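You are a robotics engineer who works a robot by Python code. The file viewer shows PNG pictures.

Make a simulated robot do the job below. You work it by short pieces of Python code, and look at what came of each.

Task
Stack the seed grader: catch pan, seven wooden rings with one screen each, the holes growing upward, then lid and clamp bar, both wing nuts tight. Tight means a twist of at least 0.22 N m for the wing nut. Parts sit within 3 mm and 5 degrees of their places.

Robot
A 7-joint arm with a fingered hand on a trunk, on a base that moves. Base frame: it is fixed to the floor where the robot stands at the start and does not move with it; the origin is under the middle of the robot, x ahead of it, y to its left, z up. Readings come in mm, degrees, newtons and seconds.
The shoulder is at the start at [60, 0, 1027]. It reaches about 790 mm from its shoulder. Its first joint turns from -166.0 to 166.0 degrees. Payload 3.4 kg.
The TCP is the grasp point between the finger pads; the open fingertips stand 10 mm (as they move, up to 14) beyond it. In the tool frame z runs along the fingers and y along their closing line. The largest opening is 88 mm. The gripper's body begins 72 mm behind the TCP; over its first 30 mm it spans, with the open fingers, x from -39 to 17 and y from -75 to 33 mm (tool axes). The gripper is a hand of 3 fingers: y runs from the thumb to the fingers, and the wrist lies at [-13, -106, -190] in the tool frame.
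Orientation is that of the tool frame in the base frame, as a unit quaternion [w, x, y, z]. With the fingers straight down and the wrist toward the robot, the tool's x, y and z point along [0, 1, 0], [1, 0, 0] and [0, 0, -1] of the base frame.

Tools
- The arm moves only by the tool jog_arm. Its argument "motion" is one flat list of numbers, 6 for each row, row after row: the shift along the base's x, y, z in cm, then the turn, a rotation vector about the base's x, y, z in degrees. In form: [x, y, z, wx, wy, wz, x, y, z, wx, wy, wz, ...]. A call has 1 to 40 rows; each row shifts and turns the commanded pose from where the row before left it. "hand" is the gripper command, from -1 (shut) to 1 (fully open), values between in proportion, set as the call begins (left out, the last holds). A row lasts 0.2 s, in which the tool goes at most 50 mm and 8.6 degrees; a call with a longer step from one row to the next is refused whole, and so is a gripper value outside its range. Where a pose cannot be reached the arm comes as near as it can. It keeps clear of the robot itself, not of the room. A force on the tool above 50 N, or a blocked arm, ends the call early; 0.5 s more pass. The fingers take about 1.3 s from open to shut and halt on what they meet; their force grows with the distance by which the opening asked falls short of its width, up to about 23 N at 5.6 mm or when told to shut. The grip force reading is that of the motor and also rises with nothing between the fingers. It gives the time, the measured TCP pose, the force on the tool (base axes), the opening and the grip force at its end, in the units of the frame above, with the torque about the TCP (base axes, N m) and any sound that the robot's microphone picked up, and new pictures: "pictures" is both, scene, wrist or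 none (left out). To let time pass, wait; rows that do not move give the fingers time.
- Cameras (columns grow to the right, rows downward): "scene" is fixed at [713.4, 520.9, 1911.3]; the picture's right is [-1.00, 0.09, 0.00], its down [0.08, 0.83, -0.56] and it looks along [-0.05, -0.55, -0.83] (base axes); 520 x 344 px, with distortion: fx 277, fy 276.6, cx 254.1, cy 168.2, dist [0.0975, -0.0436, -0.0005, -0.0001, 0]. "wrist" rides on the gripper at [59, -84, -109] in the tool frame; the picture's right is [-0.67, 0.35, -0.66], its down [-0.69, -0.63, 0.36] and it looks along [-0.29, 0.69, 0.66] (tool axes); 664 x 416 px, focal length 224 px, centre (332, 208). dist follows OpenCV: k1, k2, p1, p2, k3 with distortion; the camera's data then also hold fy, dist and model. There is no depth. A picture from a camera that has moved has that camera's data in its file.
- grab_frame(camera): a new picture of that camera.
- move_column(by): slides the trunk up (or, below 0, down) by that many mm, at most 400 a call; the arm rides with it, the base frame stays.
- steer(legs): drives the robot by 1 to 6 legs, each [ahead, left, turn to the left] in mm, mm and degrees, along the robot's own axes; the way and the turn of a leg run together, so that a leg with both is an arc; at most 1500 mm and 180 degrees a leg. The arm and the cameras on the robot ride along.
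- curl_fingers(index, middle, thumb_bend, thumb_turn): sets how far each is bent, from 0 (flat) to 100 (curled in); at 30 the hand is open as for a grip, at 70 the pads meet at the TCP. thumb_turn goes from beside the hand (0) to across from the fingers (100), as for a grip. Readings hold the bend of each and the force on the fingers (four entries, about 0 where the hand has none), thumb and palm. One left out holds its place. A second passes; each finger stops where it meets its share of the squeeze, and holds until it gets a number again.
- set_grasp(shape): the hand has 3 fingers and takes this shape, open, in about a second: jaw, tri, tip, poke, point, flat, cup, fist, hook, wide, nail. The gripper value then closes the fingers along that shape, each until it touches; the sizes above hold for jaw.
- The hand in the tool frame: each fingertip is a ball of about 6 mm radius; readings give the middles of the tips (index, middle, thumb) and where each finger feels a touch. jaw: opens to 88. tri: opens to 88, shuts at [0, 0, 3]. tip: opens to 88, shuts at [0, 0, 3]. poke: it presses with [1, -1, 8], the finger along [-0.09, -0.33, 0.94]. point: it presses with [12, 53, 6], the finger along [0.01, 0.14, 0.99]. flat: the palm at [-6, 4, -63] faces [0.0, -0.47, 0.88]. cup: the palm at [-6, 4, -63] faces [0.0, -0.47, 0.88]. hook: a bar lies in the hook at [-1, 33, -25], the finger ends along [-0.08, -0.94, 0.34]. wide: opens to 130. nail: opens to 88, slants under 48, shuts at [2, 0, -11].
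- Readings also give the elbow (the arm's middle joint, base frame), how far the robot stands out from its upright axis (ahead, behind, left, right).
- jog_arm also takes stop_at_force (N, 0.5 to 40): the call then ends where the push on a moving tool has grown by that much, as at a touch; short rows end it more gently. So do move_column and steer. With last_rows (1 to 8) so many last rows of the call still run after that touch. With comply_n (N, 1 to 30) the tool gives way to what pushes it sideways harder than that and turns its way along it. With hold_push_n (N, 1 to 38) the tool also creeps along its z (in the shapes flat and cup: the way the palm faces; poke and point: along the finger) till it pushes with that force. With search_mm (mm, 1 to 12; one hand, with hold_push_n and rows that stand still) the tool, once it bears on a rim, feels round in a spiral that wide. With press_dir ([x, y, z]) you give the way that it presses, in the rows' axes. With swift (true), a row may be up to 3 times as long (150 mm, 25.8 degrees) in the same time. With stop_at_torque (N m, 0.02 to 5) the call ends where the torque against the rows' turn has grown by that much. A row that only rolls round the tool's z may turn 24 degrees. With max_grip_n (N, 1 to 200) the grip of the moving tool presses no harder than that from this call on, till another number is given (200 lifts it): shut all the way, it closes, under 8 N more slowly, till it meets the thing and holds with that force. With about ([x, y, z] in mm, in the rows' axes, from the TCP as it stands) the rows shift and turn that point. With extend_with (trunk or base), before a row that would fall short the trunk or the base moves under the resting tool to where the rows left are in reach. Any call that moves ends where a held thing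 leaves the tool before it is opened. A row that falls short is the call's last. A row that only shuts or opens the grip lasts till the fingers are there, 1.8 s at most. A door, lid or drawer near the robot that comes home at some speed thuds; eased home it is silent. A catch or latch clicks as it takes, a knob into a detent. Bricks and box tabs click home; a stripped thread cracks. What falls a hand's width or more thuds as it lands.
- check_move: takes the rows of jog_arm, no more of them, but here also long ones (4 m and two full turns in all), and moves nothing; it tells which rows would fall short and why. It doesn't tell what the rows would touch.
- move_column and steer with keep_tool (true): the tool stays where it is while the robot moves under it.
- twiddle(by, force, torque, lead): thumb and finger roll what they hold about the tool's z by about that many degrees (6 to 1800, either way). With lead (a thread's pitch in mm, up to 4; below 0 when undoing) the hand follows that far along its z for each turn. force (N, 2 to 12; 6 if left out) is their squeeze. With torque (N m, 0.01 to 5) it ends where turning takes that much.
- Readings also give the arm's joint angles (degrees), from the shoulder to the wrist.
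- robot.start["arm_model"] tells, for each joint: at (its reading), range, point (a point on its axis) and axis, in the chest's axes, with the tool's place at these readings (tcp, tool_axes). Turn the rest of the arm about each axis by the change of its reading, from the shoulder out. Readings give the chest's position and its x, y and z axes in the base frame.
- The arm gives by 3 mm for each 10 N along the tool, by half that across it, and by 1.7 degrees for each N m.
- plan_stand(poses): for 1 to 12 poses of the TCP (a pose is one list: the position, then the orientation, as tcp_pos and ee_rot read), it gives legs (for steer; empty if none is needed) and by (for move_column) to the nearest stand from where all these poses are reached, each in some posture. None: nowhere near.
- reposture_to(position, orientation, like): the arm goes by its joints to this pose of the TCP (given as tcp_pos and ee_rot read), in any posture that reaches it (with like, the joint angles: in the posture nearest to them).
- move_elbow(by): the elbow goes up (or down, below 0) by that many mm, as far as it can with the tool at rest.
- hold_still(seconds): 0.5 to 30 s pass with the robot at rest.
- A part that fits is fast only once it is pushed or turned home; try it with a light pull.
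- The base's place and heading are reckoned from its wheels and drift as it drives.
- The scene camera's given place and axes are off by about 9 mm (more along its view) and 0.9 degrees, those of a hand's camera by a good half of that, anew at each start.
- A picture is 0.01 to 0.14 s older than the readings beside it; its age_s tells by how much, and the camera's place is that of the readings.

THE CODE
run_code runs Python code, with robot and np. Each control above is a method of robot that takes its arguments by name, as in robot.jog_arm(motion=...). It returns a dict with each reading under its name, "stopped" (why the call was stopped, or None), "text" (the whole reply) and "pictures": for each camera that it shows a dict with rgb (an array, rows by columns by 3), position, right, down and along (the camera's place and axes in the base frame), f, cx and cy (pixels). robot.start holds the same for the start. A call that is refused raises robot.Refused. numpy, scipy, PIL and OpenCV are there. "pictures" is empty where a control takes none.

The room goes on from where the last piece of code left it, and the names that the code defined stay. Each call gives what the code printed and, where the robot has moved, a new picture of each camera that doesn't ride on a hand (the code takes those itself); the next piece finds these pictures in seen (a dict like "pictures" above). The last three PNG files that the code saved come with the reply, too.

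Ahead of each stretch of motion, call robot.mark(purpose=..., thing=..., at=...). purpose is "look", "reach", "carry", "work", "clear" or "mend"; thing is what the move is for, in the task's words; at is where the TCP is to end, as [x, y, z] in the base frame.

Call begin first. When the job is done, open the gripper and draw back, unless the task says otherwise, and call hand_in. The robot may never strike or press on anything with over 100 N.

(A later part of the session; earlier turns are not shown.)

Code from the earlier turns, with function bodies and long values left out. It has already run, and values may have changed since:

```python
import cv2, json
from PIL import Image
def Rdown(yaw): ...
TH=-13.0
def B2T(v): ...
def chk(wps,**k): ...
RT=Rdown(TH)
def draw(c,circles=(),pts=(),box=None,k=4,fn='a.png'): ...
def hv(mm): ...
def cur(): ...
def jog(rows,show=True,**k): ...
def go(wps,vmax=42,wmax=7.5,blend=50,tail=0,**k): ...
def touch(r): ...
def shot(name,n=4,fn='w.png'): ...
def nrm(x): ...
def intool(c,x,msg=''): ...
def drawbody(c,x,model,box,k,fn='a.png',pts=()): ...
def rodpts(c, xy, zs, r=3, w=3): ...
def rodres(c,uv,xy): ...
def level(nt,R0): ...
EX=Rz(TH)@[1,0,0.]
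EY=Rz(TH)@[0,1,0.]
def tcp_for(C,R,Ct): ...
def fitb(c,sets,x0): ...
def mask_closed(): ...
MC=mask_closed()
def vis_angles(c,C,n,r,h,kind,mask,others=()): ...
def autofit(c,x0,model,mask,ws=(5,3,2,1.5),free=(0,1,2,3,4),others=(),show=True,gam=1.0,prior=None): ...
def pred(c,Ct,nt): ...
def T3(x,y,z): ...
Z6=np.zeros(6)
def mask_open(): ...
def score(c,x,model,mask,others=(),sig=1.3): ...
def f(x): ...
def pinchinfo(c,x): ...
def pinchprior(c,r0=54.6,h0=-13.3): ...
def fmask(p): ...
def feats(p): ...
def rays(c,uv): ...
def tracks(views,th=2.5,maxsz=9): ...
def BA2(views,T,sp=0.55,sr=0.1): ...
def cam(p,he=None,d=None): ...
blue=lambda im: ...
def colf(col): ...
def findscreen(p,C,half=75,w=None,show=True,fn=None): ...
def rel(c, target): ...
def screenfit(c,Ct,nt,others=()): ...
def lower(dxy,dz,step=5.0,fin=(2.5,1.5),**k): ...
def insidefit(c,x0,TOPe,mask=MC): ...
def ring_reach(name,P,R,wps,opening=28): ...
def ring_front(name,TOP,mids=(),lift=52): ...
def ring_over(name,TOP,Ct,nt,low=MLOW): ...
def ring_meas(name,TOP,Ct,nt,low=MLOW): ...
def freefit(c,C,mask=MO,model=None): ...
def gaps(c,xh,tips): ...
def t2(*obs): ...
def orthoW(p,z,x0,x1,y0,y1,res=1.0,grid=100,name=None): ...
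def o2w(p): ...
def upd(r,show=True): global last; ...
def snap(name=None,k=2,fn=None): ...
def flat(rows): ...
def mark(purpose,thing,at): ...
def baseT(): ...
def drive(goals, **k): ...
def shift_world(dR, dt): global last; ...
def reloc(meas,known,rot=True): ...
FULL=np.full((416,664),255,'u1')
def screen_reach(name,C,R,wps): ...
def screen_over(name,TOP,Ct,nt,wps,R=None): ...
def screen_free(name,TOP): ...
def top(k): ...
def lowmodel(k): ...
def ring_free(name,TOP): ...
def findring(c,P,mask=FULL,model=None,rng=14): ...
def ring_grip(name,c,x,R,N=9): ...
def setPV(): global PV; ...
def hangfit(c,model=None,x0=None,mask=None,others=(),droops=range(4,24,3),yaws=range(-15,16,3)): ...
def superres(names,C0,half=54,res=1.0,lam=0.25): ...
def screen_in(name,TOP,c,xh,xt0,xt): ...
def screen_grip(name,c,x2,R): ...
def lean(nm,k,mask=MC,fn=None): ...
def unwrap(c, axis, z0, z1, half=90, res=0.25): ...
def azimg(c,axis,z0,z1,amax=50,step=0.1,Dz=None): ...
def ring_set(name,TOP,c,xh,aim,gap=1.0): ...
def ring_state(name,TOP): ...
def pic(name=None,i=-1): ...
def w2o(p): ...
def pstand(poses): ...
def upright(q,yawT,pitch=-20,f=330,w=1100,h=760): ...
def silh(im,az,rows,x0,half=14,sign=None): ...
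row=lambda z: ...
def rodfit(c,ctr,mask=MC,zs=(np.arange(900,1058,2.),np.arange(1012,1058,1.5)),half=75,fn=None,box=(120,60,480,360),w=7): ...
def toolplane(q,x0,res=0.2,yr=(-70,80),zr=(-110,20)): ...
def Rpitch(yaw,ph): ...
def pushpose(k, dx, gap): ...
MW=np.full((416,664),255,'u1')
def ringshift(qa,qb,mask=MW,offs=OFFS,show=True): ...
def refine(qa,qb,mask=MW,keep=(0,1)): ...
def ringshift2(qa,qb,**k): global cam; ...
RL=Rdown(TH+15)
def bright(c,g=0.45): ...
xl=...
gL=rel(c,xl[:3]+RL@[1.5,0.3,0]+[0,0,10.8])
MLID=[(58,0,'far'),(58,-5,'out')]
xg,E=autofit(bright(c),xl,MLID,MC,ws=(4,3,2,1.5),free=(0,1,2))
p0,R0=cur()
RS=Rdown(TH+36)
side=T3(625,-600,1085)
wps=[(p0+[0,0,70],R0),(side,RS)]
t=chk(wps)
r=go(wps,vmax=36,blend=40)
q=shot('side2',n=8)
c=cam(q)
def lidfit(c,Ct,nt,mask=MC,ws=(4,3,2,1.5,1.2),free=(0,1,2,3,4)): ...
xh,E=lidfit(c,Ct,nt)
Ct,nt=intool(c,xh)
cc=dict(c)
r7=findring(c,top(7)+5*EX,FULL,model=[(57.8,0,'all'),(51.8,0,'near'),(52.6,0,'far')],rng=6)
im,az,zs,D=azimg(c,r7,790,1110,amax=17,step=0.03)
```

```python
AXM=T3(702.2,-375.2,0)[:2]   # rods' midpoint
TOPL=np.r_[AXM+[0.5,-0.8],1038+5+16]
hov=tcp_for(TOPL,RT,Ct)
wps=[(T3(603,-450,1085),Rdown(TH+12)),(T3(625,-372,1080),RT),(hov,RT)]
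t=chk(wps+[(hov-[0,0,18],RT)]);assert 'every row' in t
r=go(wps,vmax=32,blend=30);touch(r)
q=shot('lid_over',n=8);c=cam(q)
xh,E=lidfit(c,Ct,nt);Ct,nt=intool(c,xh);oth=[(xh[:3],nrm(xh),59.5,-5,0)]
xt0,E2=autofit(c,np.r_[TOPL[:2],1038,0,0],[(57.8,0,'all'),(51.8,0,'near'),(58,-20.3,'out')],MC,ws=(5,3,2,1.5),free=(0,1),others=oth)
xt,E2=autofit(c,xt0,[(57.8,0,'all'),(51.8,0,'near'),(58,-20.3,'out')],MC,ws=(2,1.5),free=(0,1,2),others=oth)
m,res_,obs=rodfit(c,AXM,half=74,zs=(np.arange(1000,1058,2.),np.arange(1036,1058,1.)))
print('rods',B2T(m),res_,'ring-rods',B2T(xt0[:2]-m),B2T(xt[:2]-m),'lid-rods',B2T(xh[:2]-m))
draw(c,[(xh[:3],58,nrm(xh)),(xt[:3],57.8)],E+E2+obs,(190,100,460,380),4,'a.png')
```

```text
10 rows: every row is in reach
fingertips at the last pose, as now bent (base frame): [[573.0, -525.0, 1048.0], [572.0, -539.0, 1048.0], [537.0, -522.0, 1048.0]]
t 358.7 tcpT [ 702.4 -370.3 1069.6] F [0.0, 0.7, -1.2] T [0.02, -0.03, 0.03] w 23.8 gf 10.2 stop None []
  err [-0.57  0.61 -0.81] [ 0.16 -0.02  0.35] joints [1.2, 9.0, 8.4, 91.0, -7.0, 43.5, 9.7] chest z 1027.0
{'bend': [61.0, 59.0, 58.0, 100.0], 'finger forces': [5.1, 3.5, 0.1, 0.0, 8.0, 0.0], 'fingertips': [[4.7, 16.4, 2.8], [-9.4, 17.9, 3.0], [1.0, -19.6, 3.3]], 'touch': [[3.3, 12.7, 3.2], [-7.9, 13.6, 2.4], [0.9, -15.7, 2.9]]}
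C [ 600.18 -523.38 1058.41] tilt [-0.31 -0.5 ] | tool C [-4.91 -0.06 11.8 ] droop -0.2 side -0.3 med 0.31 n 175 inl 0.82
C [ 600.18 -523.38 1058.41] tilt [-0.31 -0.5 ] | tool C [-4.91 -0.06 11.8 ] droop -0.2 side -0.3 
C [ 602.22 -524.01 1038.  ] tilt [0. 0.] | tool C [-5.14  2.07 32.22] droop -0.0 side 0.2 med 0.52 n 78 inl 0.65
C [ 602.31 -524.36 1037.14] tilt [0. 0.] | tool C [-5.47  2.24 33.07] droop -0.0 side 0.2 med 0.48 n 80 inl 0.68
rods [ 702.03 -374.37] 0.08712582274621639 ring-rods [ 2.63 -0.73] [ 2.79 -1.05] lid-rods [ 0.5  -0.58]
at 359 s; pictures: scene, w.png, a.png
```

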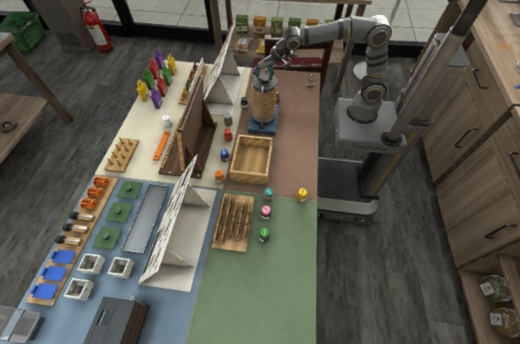

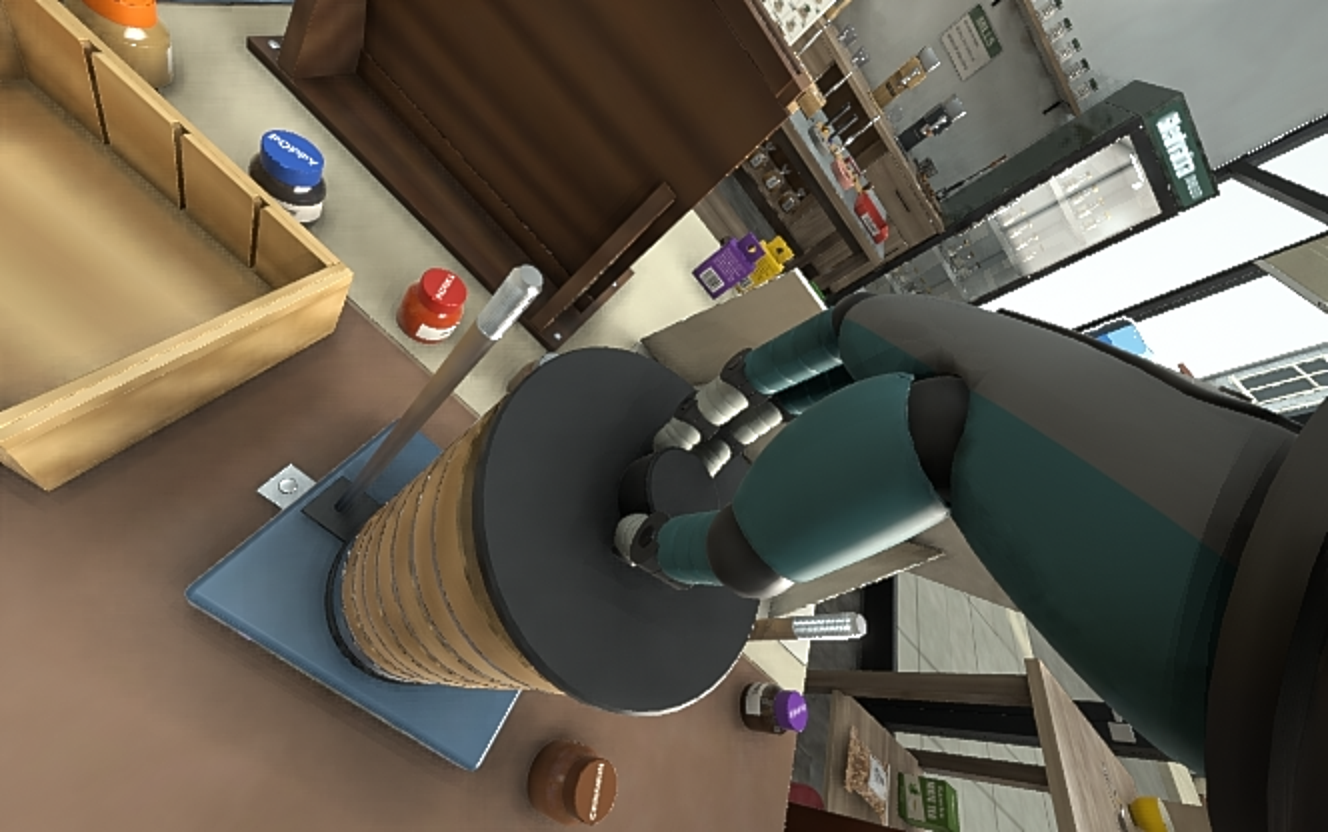

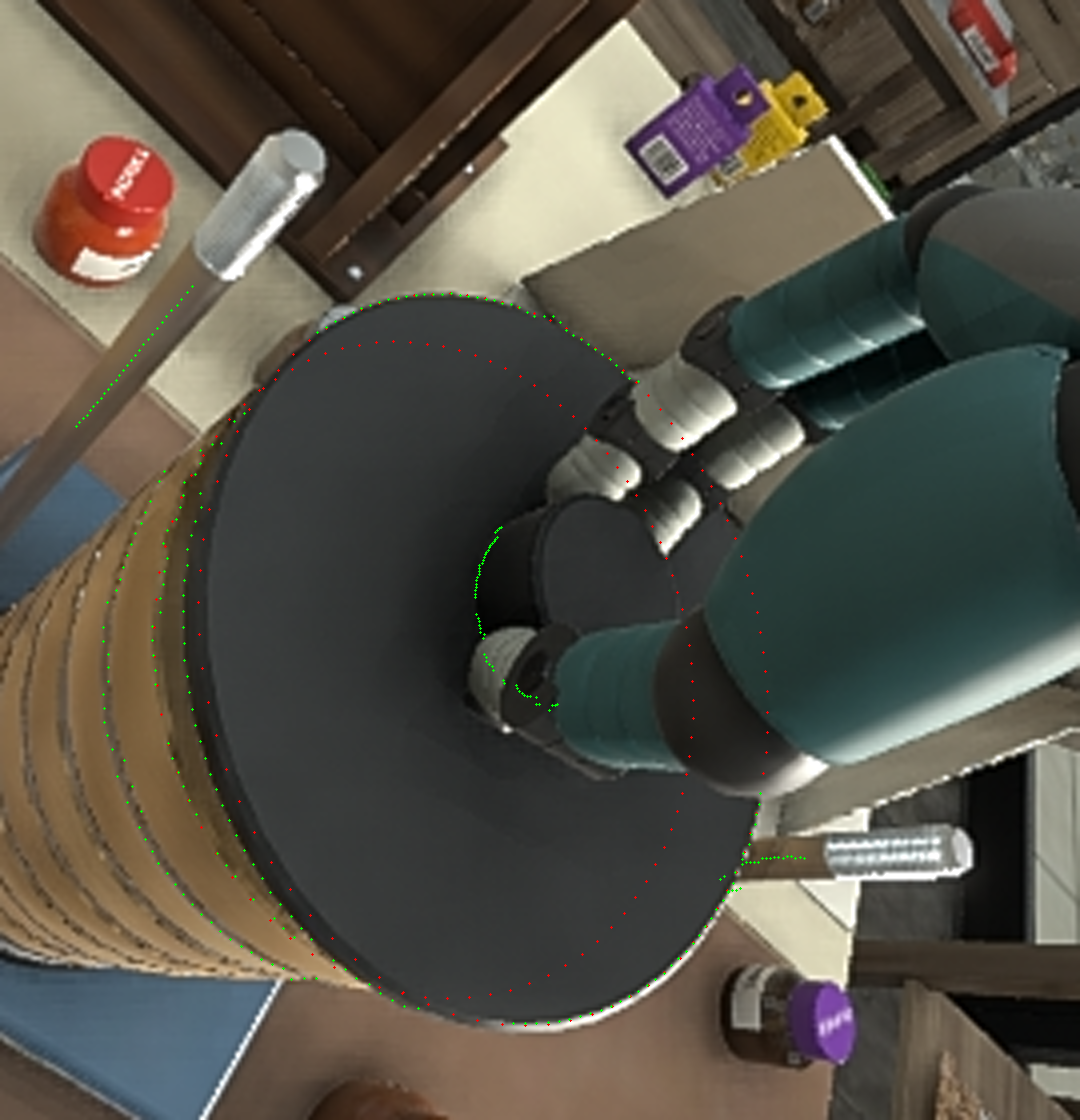

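```python
qf=pic('lid_hover',0);cf=cam(qf)
im,az,zs,D=azimg(cf,np.r_[AXM,0],815,1100,amax=24,step=0.04);print(D,B2T(cf['position']),np.radians(.04)*D)
Image.fromarray(im).save('a.png')
c=cam(pic('lid_over'))
im2,az2,zs2,D2=azimg(c,np.r_[AXM,0],780,1100,amax=50,step=0.08);print(D2,B2T(c['position']))
Image.fromarray(im2).save('b.png')
```

```text
223.8290729292582 [ 492.21 -297.71  978.81] 0.1562621713720826
103.5885420000555 [ 618.55 -314.09 1169.36]
at 359 s; pictures: a.png, b.png
```

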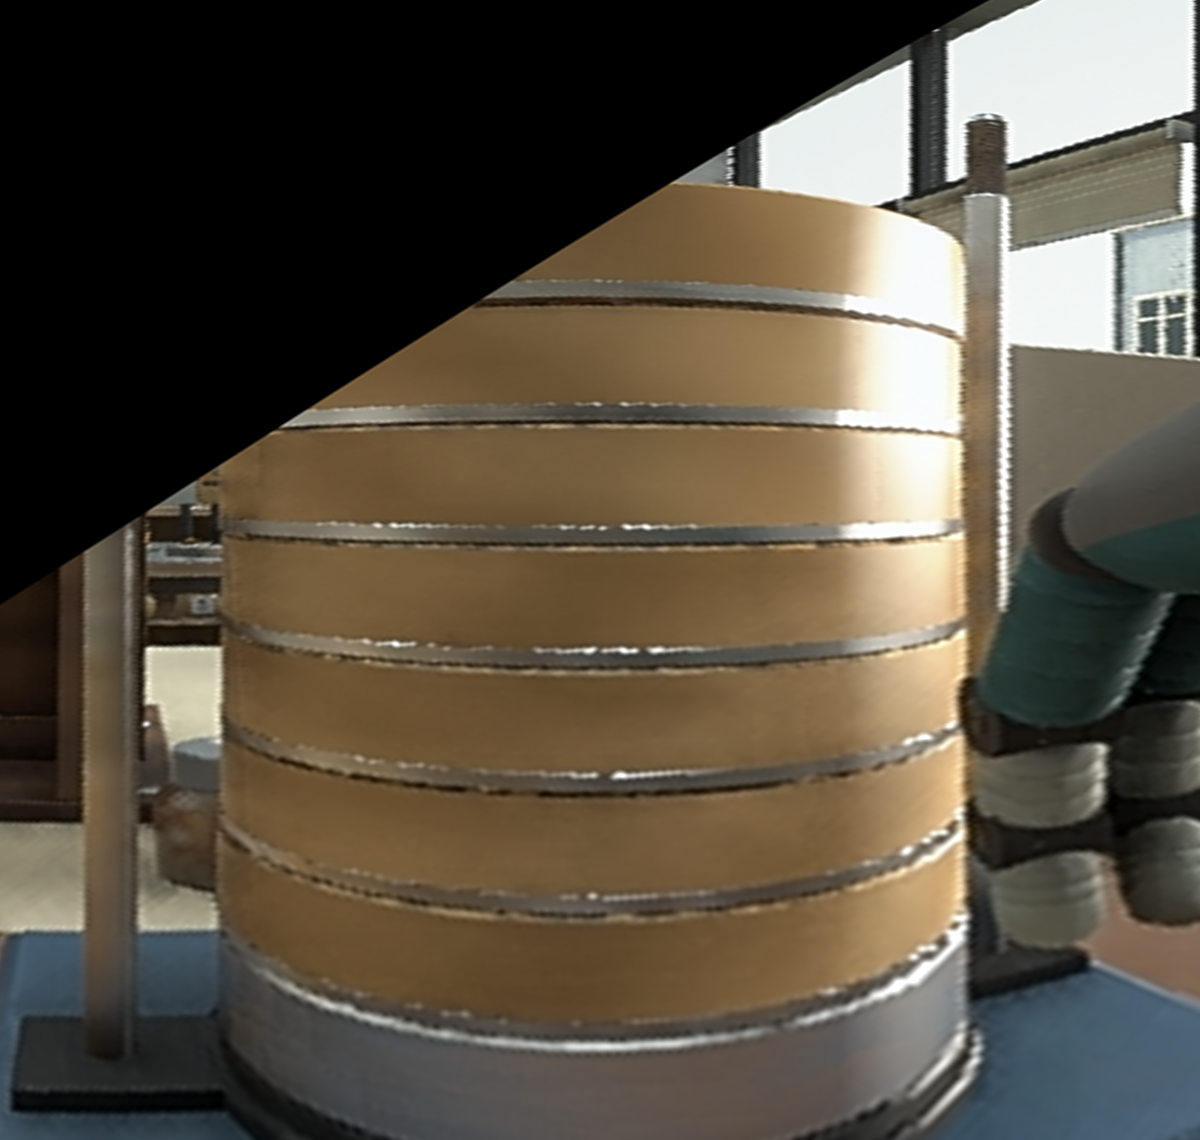

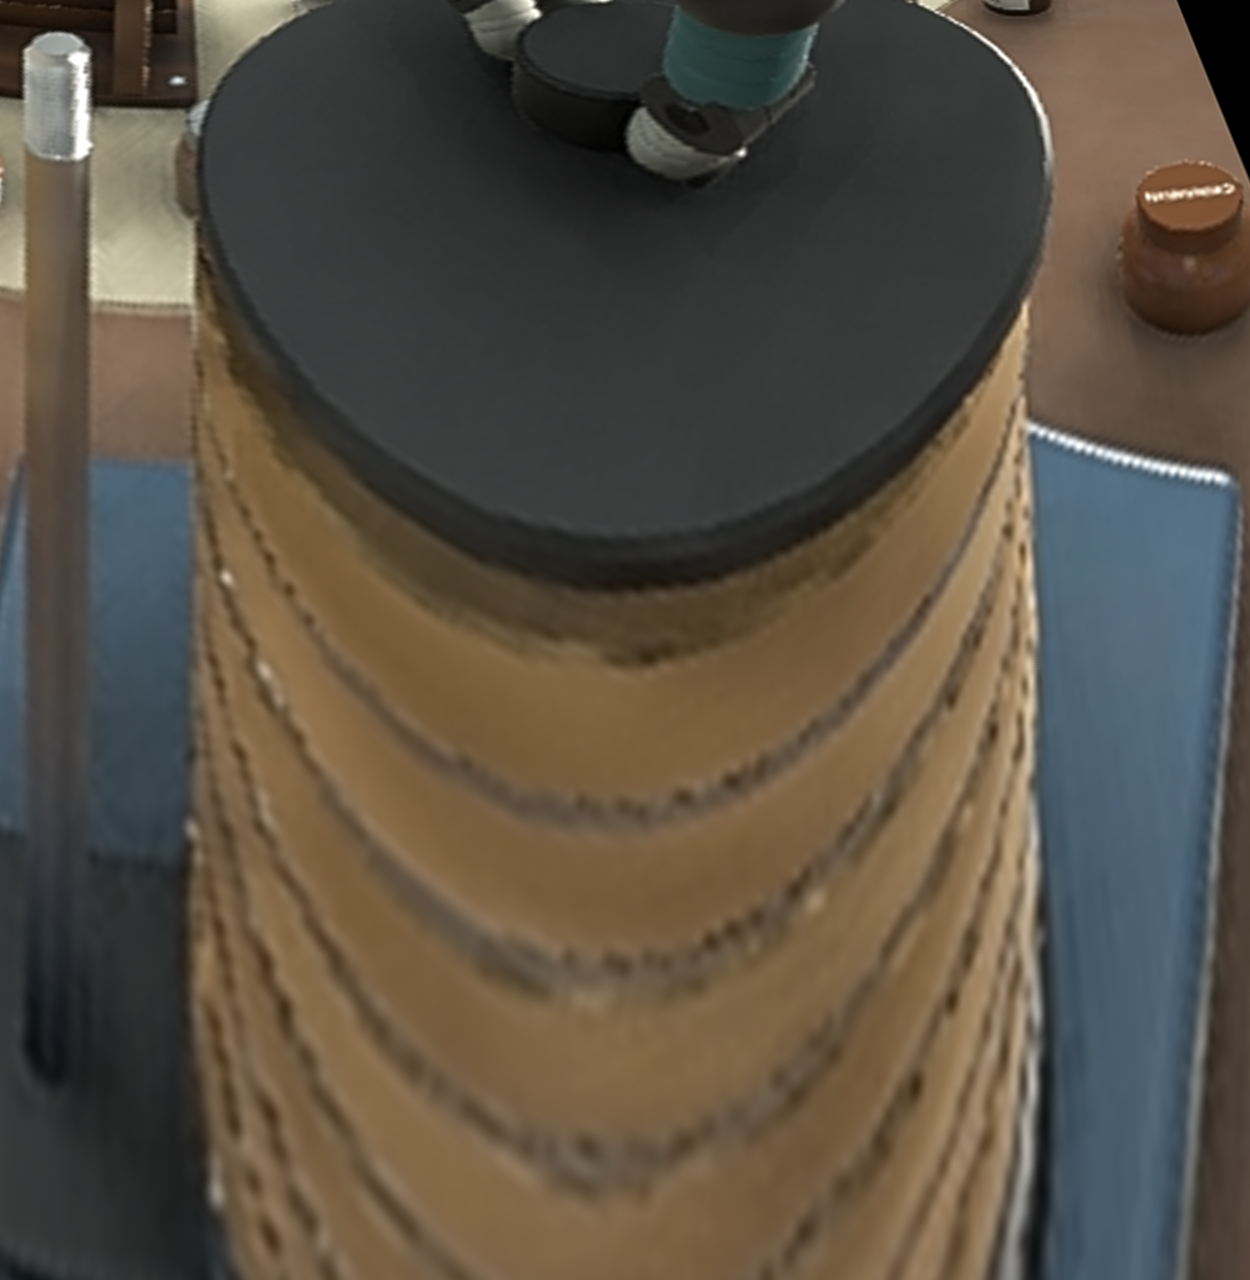

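```python
def stackoff(q,ctr,show=True,ks=range(7,-1,-1),rodz=(np.arange(870,1056,2.),np.arange(1036,1058,1.)),fn=None):
    c=cam(q);m,res_,obs=rodfit(c,ctr,half=74,zs=rodz)
    # roll of the picture from the left rod
    xyL=m+74*EY[:2];rs=rodres(c,obs[0],xyL);
    v=np.c_[(obs[0][:,0]-c['cx'])/c['f'],(obs[0][:,1]-c['cy'])/c['f'],np.ones(len(rs))]@np.array([c['right'],c['down'],c['along']])
    zz=c['position'][2]+v[:,2]/np.linalg.norm(v[:,:2],axis=1)*np.linalg.norm(xyL-c['position'][:2])
    ok=abs(rs-np.median(rs))<1;print('rods',B2T(m).round(1),'left rod drift per 100 mm',(np.polyfit(zz[ok],rs[ok],1)[0]*100).round(2))
    st=0.08;im,az,zs,D=azimg(c,np.r_[m,0],780,1100,amax=50,step=st);row=lambda z:int((1100-z)/0.25)
    ha=np.degrees(np.arcsin(58/D));out={}
    for k in ks:
        zt=870+24*k;rows=(row(zt-4),row(zt-19));A=[];b=[]
        for sg in (1,-1):
            x,stv=silh(im,az,rows,int(round((50-sg*ha)/st)),30);a=np.interp(x,np.arange(len(az)),az)
            n=sg*np.array([-np.sin(a),np.cos(a)]);A.append(n);b.append(n@(c['position'][:2]-m)-58)
        out[k]=B2T(np.linalg.solve(A,b))
    if show: print({k:v.round(1).tolist() for k,v in out.items()})
    return out,m
o,m=stackoff(pic('lid_over'),AXM)
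o_,m_=stackoff(pic('7 mm screen (green)_over'),AXM,ks=range(6,-1,-1))
o_,m_=stackoff(pic('7 mm screen (green)_in'),AXM,rodz=(np.arange(870,1056,2.),np.arange(1024,1058,1.)))
```

```text
rods [ 702.  -374.4] left rod drift per 100 mm -0.07
{7: [3.9, -0.4], 6: [3.9, -1.4], 5: [2.5, -0.4], 4: [2.1, -0.2], 3: [1.8, 0.2], 2: [2.3, -0.3], 1: [1.6, 0.2], 0: [1.3, 0.1]}
rods [ 702.3 -374.3] left rod drift per 100 mm -0.13
{6: [3.8, 0.3], 5: [-3.7, -0.3], 4: [-5.1, -0.0], 3: [-3.6, -0.0], 2: [-2.9, -0.0], 1: [-2.4, -0.1], 0: [-1.5, 0.2]}
rods [ 701.8 -375.4] left rod drift per 100 mm -0.09
{7: [2.5, -0.1], 6: [0.4, -0.1], 5: [-2.9, -0.7], 4: [-4.0, 0.1], 3: [-3.4, -0.3], 2: [-2.6, -0.4], 1: [-2.1, 0.1], 0: [-0.7, 0.1]}
at 359 s; pictures: none, as the robot has not moved
```

```python
c=cam(pic('lid_over'))
d=2.3*EX-0.25*EY
r=lower(d[:2],xh[2]-1043.2,step=4,stop_at_force=3);touch(r)
q=shot('lid_set',n=8,fn=None);c=cam(q)
xh,E=lidfit(c,Ct,nt);intool(c,xh)
o,m=stackoff(q,AXM,rodz=(np.arange(870,1056,2.),np.arange(1030,1058,1.)));print('lid-rods',B2T(xh[:2]-m))
draw(c,[(xh[:3],58,nrm(xh))],E,(190,100,460,380),4,'a.png')
im2,az2,zs2,D2=azimg(c,np.r_[m,0],780,1100,amax=50,step=0.08);Image.fromarray(im2).save('b.png')
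```

```text
t 360.4 tcpT [ 705.5 -371.6 1058.2] F [-0.5, 1.4, -1.0] T [0.0, -0.02, 0.01] w 23.8 gf 9.9 stop stopped in row 5: the force on the tool changed by as much as was asked; the commanded pose now lies on the row's line, as far along as the tool got []
{'bend': [61.0, 59.0, 58.0, 100.0], 'finger forces': [5.3, 3.9, 0.1, 0.0, 8.4, 0.0], 'fingertips': [[4.7, 16.4, 2.8], [-9.4, 17.9, 3.0], [-1.0, -19.7, 3.5]], 'touch': [[3.2, 12.1, 2.4], [-7.2, 14.6, 3.1], [0.3, -16.9, 3.6]]}
C [ 602.67 -525.13 1045.83] tilt [0.83 3.27] | tool C [-4.84 -0.07 11.7 ] droop 0.0 side 3.6 med 0.23 n 156 inl 0.86
C [ 602.67 -525.13 1045.83] tilt [0.83 3.27] | tool C [-4.84 -0.07 11.7 ] droop 0.0 side 3.6 
rods [ 702.1 -374.4] left rod drift per 100 mm 0.01
{7: [2.7, -0.6], 6: [4.0, -2.5], 5: [2.8, -0.8], 4: [3.2, 0.2], 3: [3.2, -3.5], 2: [2.3, 0.2], 1: [1.4, 0.8], 0: [3.6, 0.4]}
lid-rods [ 3.21 -1.72]
at 360 s; pictures: scene, a.png, b.png
```

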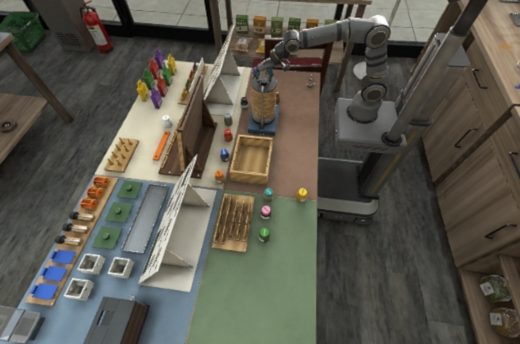

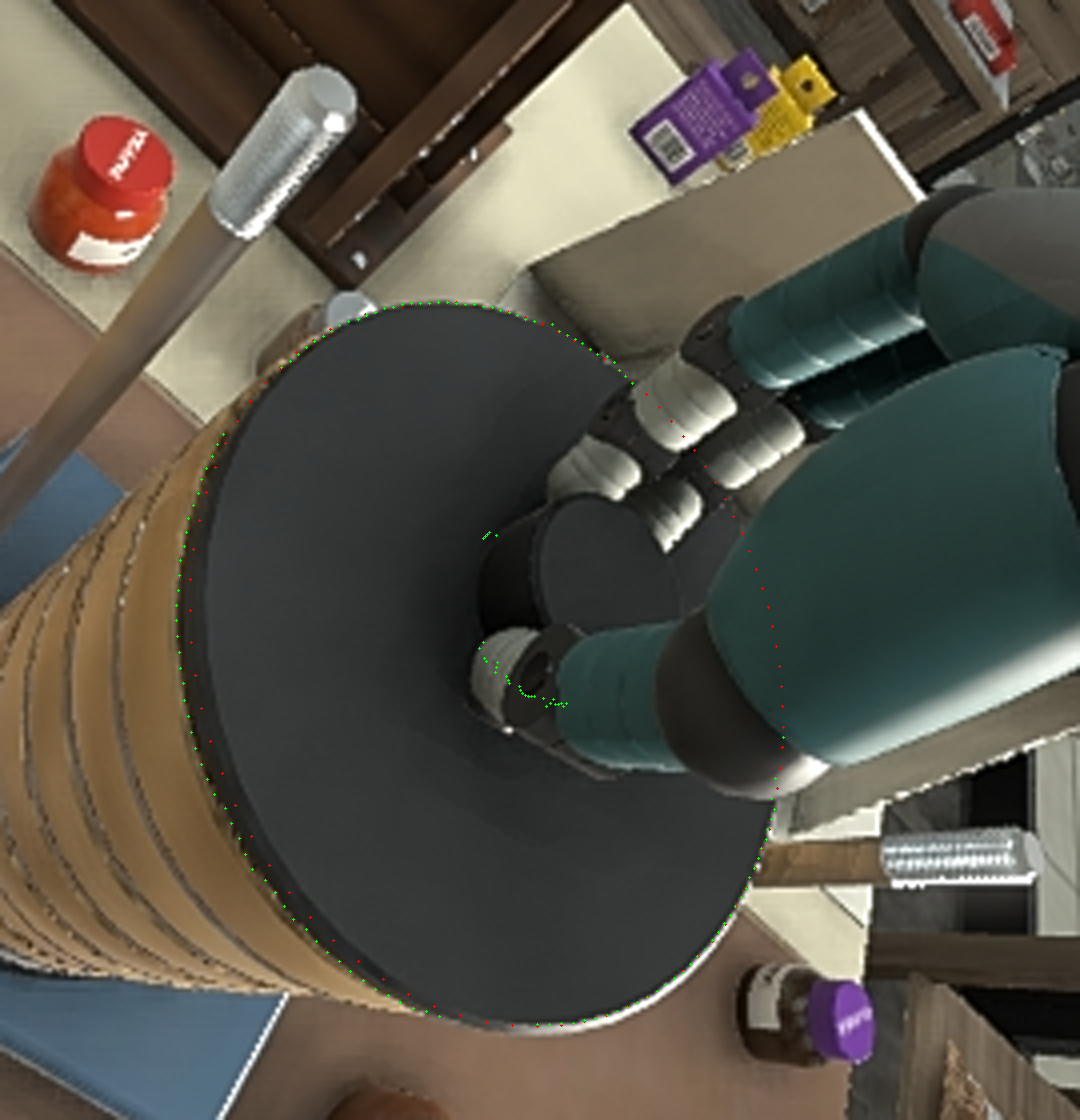

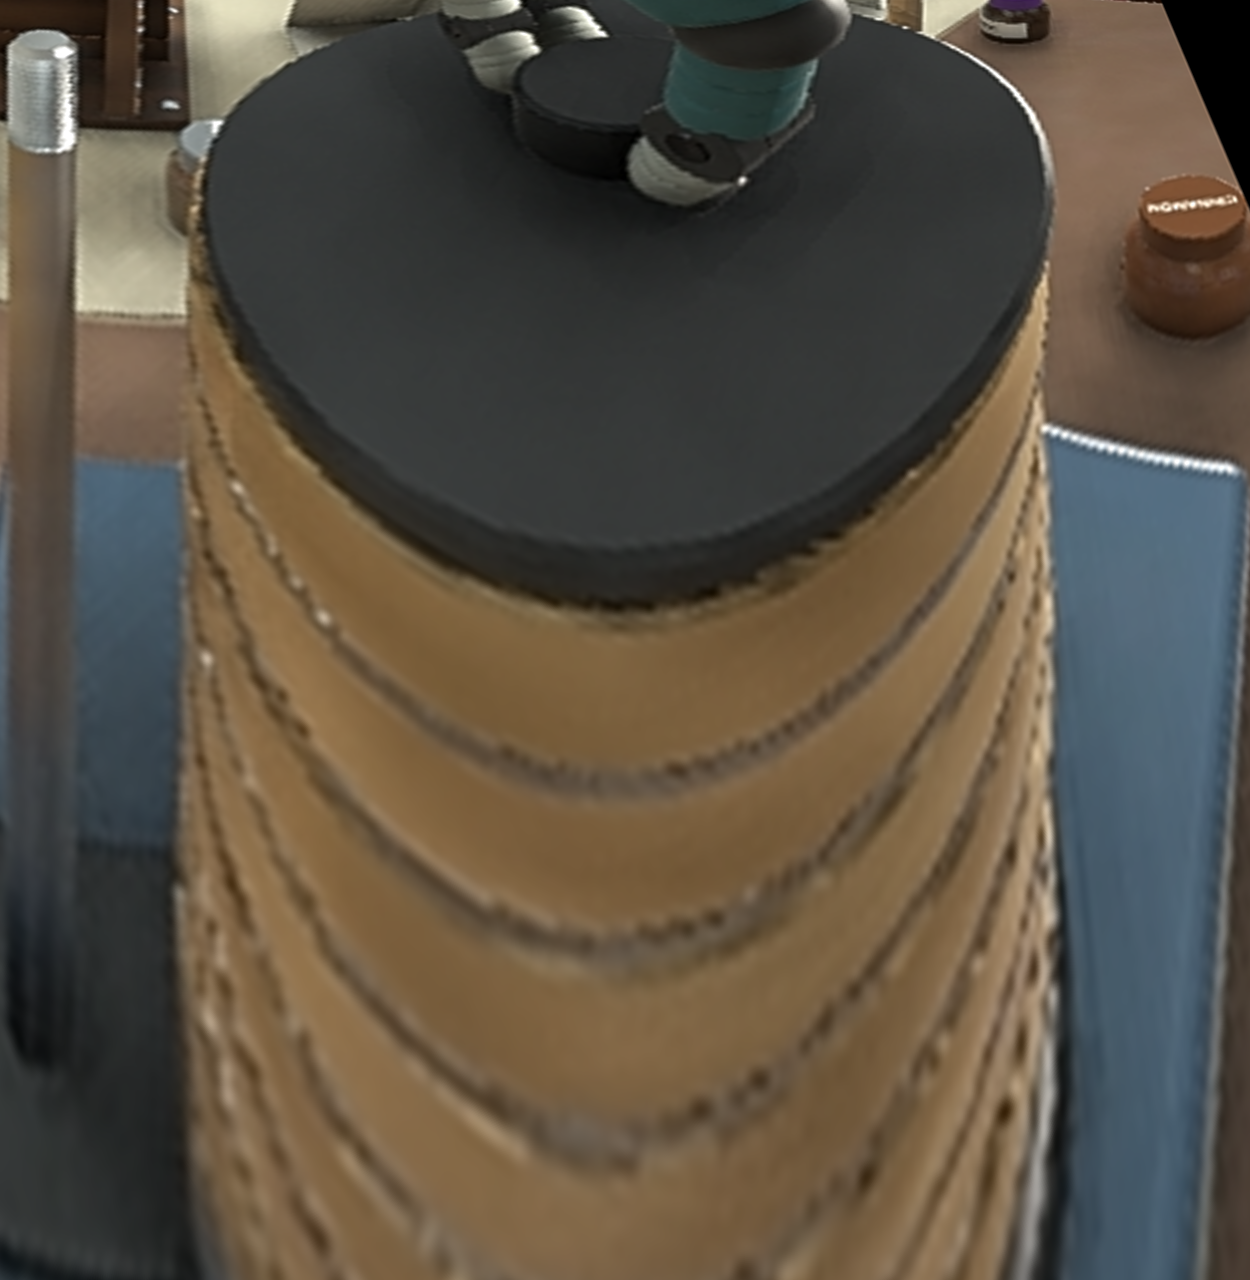

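```python
d=1.4*EY-0.5*EX
r=jog([np.r_[d[:2]/10,0,0,0,0],np.r_[0,0,-0.12,0,0,0],np.r_[0,0,-0.12,0,0,0]],stop_at_force=3);touch(r)
q=shot('lid_set',n=8,fn=None);c=cam(q)
Ct,nt=intool(cam(pic('lid_set',-2)),xh)
xh,E=lidfit(c,Ct,nt);intool(c,xh)
o,m=stackoff(q,AXM,rodz=(np.arange(870,1056,2.),np.arange(1030,1058,1.)));print('lid-rods',B2T(xh[:2]-m))
draw(c,[(xh[:3],58,nrm(xh))],E,(190,100,460,380),4,'a.png')
im2,az2,zs2,D2=azimg(c,np.r_[m,0],780,1100,amax=50,step=0.08);Image.fromarray(im2).save('b.png')
```

```text
t 361.3 tcpT [ 705.  -369.5 1054.8] F [0.1, 0.6, -1.8] T [0.02, -0.01, -0.01] w 23.8 gf 10.5 stop None []
{'bend': [61.0, 59.0, 58.0, 100.0], 'finger forces': [5.0, 3.9, 0.0, 0.0, 8.3, 0.0], 'fingertips': [[4.7, 16.4, 2.8], [-9.4, 17.9, 3.0], [-1.0, -19.7, 3.5]], 'touch': [[2.7, 12.5, 3.2], [-7.9, 15.2, 2.4], [-0.6, -15.7, 3.4]]}
C [ 602.67 -525.13 1045.83] tilt [0.83 3.27] | tool C [-4.84 -0.07 11.7 ] droop 0.0 side 3.6 
C [ 602.36 -524.09 1043.42] tilt [-0.24  0.12] | tool C [-5.22  0.05 11.8 ] droop -0.3 side 0.3 med 0.27 n 177 inl 0.82
C [ 602.36 -524.09 1043.42] tilt [-0.24  0.12] | tool C [-5.22  0.05 11.8 ] droop -0.3 side 0.3 
rods [ 701.9 -374.4] left rod drift per 100 mm 0.05
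{7: [2.6, -0.5], 6: [3.5, -0.9], 5: [2.4, -0.0], 4: [2.3, -1.7], 3: [1.8, 0.0], 2: [3.6, -3.5], 1: [1.4, 0.7], 0: [0.8, 0.6]}
lid-rods [ 2.89 -0.78]
at 361 s; pictures: scene, a.png, b.png
```

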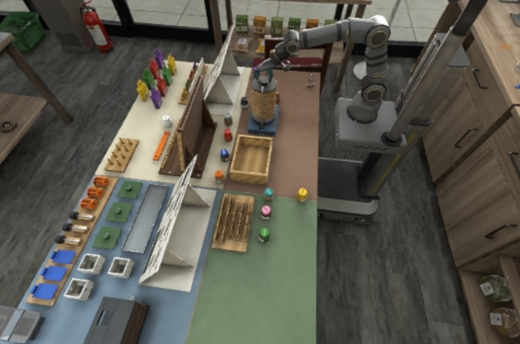

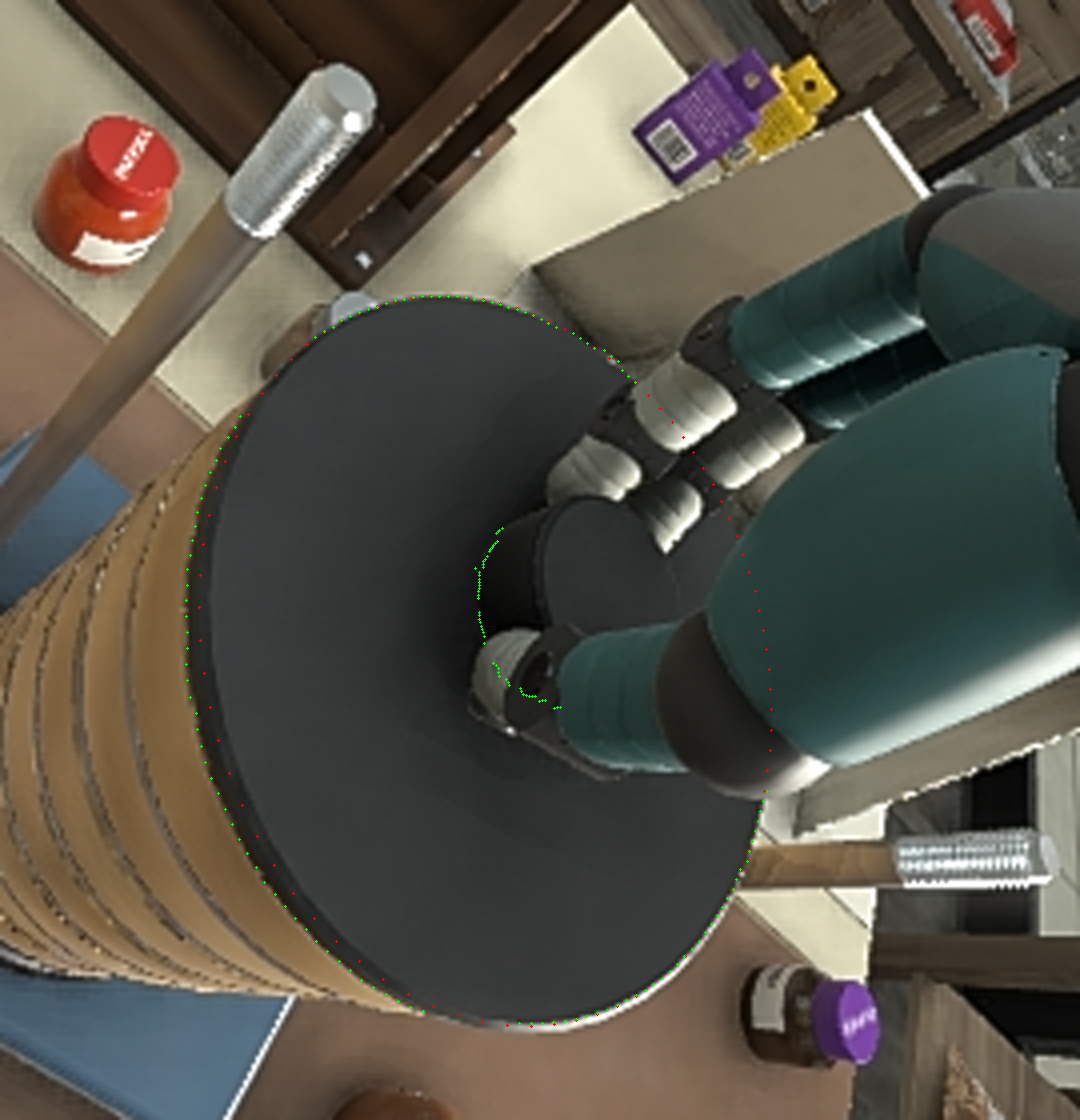

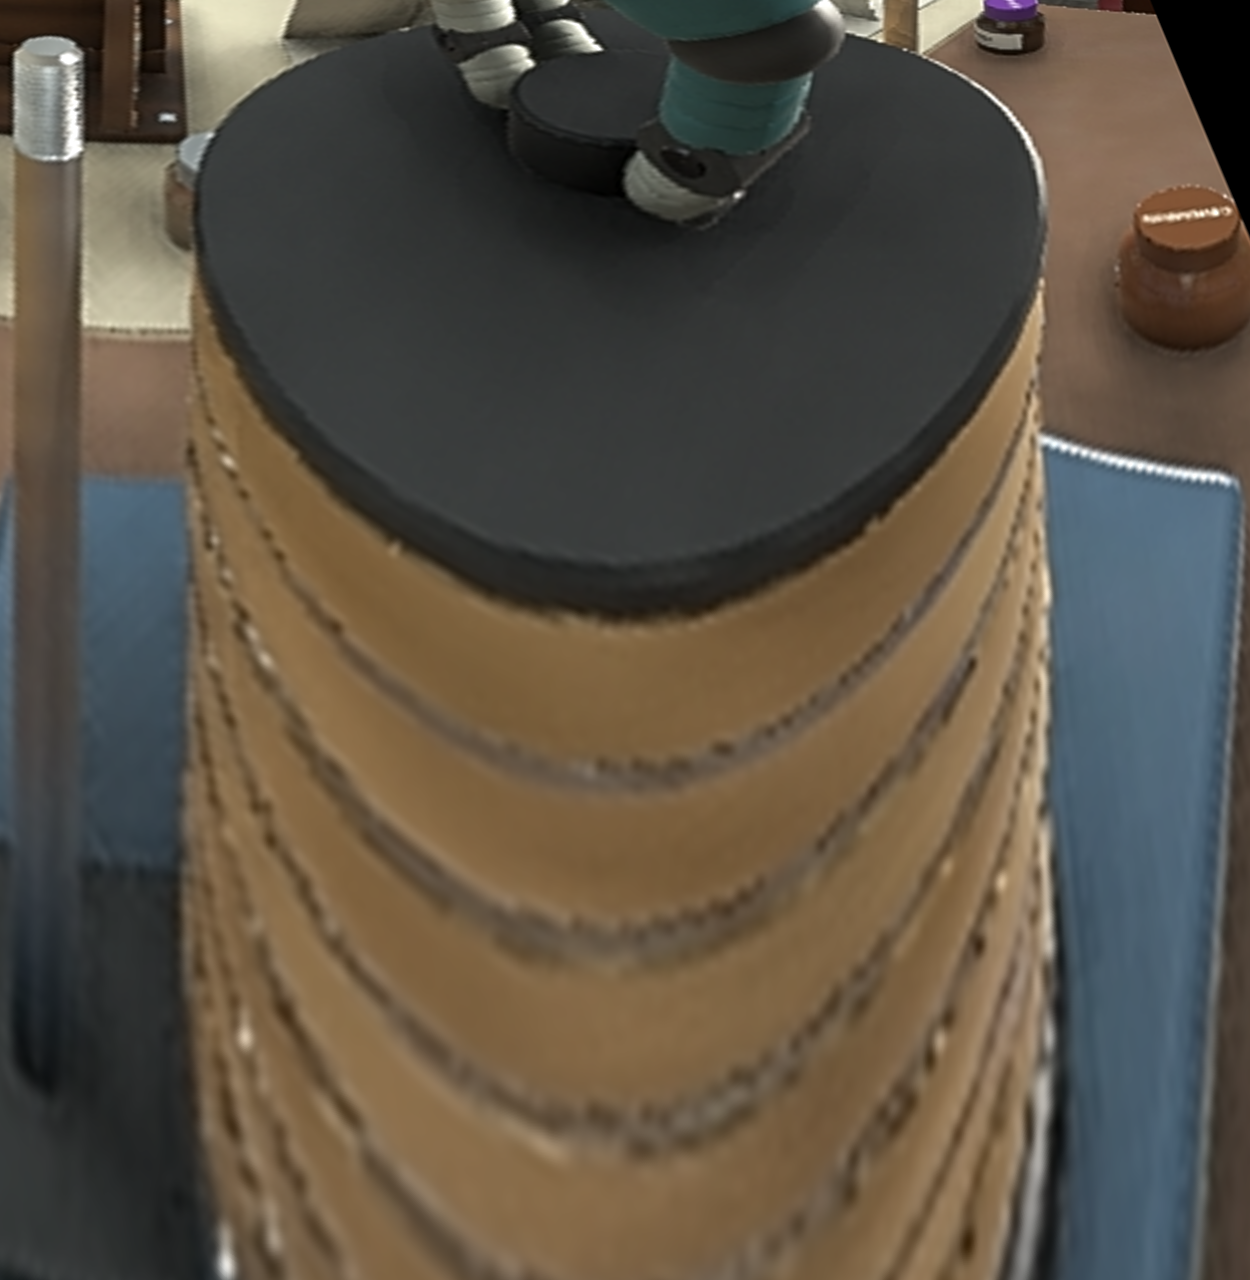

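```python
Ct,nt=intool(c,xh)
d=-4.2*EX+1.0*EY
mark('work','lid',cur()[0]+d)
r=jog([np.r_[d[:2]/10*s,-0.01,0,0,0] for s in (.3,.3,.25,.15)]+[Z6],stop_at_force=5);touch(r)
def stackview(q,m,fn='b.png'):
    c=cam(q);st=0.08;im,az,zs,D=azimg(c,np.r_[m,0],800,1060,amax=50,step=st);ha=np.degrees(np.arcsin(58/D));t=np.sqrt(D*D-58*58)
    strips=[]
    for sg in (1,-1):
        x0=(50-sg*ha)/st;w=8/t*57.3/st   # +-8 mm
        X,Y=np.meshgrid(np.linspace(x0-w,x0+w,480),np.arange(im.shape[0]));s=cv2.remap(im,X.astype('f4'),Y.astype('f4'),cv2.INTER_CUBIC);s=np.ascontiguousarray(s)
        for mm in range(-3,4): s[::6,240+30*mm]=(255,0,0) if mm==0 else (0,255,255)
        for k in range(8): y=int((1060-870-24*k)/.25);s[y,::4]=255;cv2.putText(s,str(k),(4,y+20),0,0.6,(255,255,0),2)
        strips.append(s)
    Image.fromarray(np.hstack(strips)).save(fn)
q=shot('lid_drag',n=8,fn=None);c=cam(q)
xh,E=lidfit(c,Ct,nt);intool(c,xh)
o,m=stackoff(q,AXM,rodz=(np.arange(870,1056,2.),np.arange(1030,1058,1.)));print('lid-rods',B2T(xh[:2]-m))
stackview(q,m);stackview(pic('lid_set'),T3(701.9,-374.4,0)[:2],'a.png')
```

```text
C [ 602.36 -524.09 1043.42] tilt [-0.24  0.12] | tool C [-5.22  0.05 11.8 ] droop -0.3 side 0.3 
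t 362.4 tcpT [ 702.2 -368.4 1054.4] F [1.9, -1.7, 1.7] T [-0.03, -0.04, -0.02] w 23.2 gf 10.2 stop None []
{'bend': [61.0, 59.0, 58.0, 100.0], 'finger forces': [6.3, 4.5, 0.0, 0.1, 7.7, 0.1], 'fingertips': [[4.7, 16.4, 2.8], [-9.7, 18.8, 3.1], [0.0, -19.7, 2.0]], 'touch': [[2.5, 14.0, 3.3], [-7.6, 14.8, 3.5], [-1.0, -15.2, 1.8]]}
C [ 599.61 -522.19 1043.13] tilt [-0.76  0.55] | tool C [-5.6   0.57 11.57] droop -0.9 side 0.6 med 0.22 n 156 inl 0.88
C [ 599.61 -522.19 1043.13] tilt [-0.76  0.55] | tool C [-5.6   0.57 11.57] droop -0.9 side 0.6 
rods [ 701.8 -374.1] left rod drift per 100 mm 0.01
{7: [0.4, -0.2], 6: [0.3, 0.3], 5: [2.1, -1.3], 4: [1.4, -0.1], 3: [1.4, 0.1], 2: [1.9, 0.3], 1: [1.2, 0.5], 0: [0.7, 0.3]}
lid-rods [-0.12  0.13]
at 362 s; pictures: scene, b.png, a.png
```

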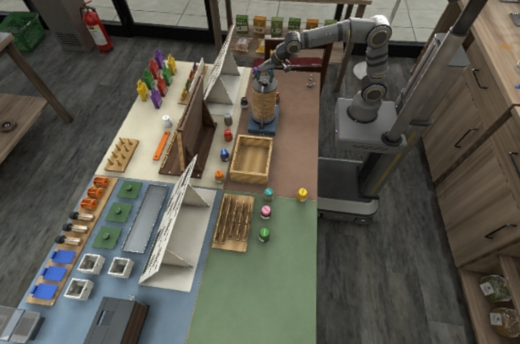

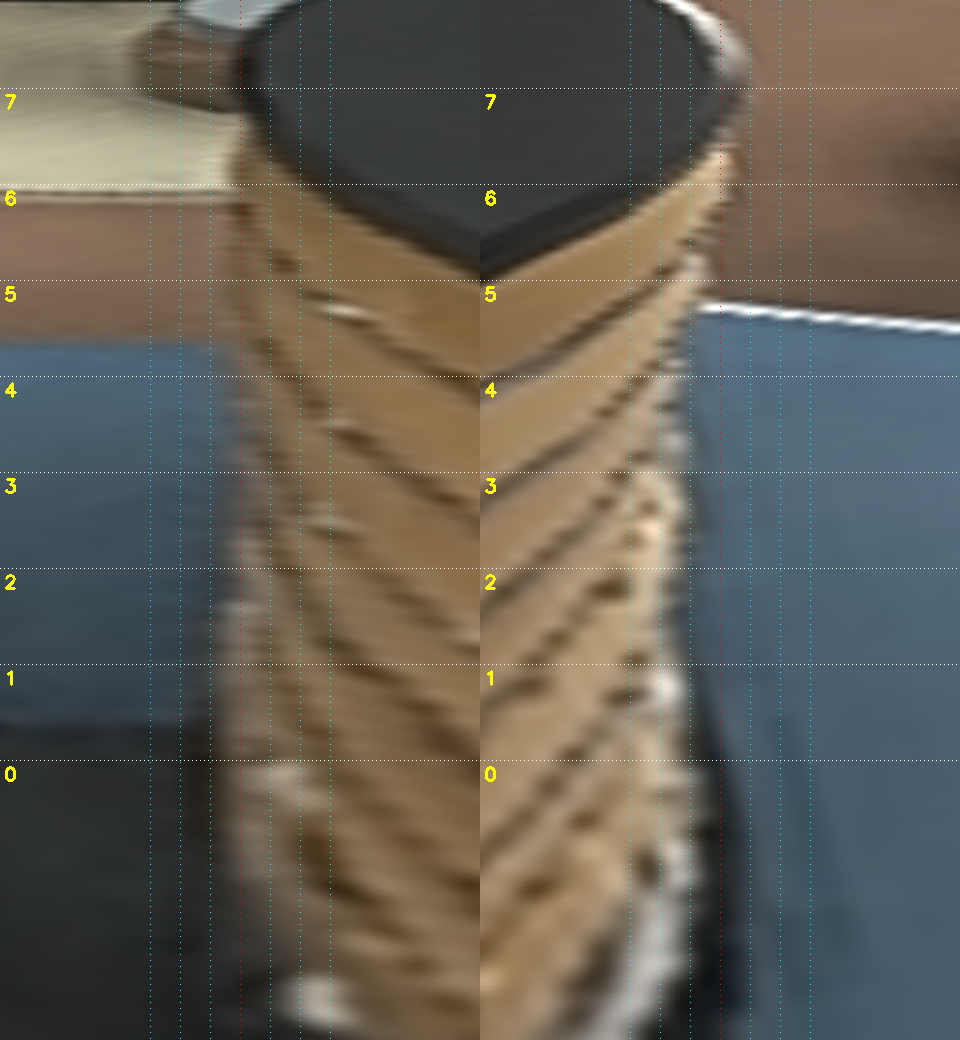

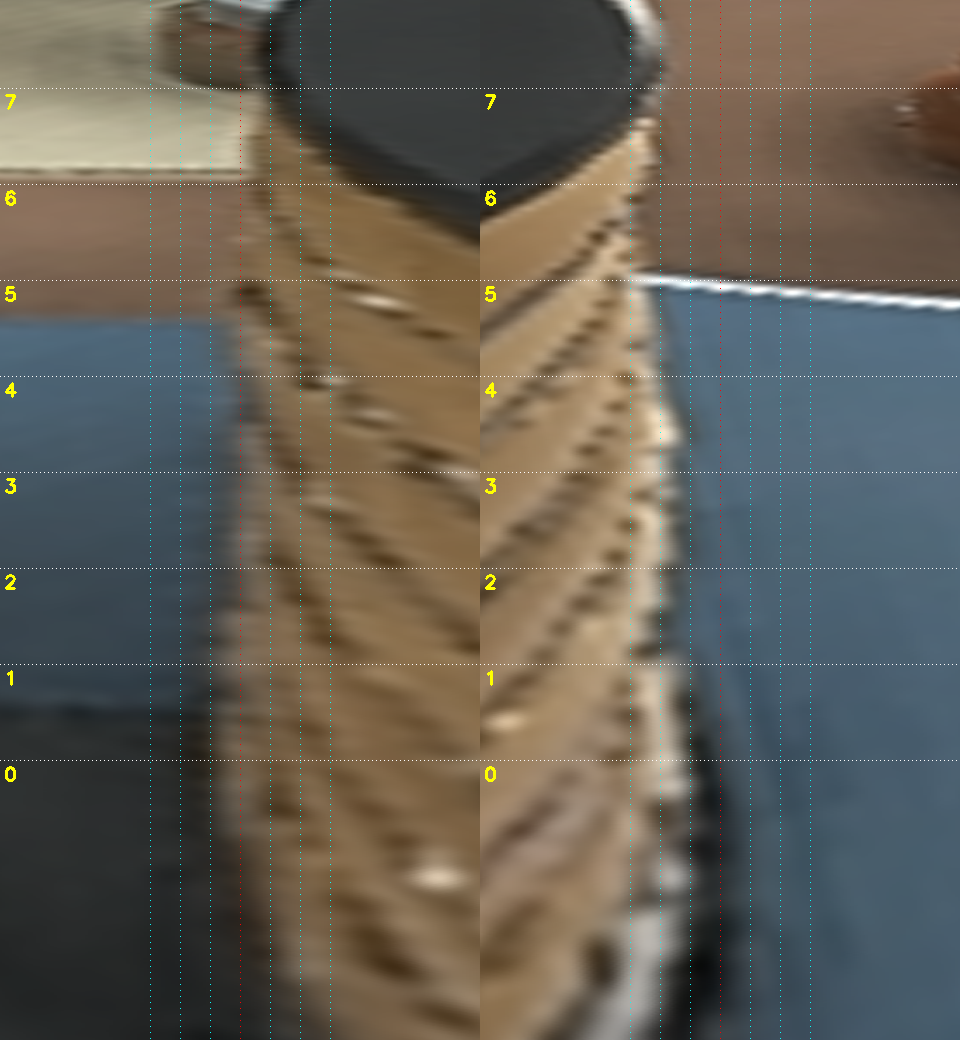

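```python
mark('clear','lid',cur()[0]+[0,0,45])
r=jog([Z6],hand=hv(52))
q=shot('lid_free',n=8);c=cam(q)
mk=MW.copy();cv2.fillPoly(mk,[np.array([(293,275),(330,268),(360,250),(360,325),(300,312)],'i4')],0)
xl,E=autofit(bright(c),np.r_[xh[:3],0,0],MLID+[(15.7,0,'out')],mk,ws=(3,2,1.5,1.2))
o,m=stackoff(q,AXM,mask_ok:=True,rodz=(np.arange(870,1056,2.),np.arange(1030,1058,1.)));print('lid-rods',B2T(xl[:2]-m))
stackview(q,m)
```

```text
t 364.2 tcpT [ 699.9 -369.5 1055. ] F [0.6, 0.1, 0.3] T [0.0, 0.01, 0.01] w 53.4 gf 0.1 stop None []
C [ 599.37 -522.68 1044.31] tilt [ 0.63 -0.09] | tool C [-5.8   0.86 10.3 ] droop 0.6 side 0.3 med 0.12 n 117 inl 0.97
rods [ 702.5 -374.5] left rod drift per 100 mm 0.07
{7: [0.6, -0.2], 6: [0.2, 0.2], 5: [2.1, -1.4], 4: [2.4, -0.3], 3: [1.3, 0.1], 2: [1.9, 0.4], 1: [1.1, 0.6], 0: [0.6, 0.4]}
lid-rods [-0.97  0.02]
at 364 s; pictures: scene, w.png, b.png
```

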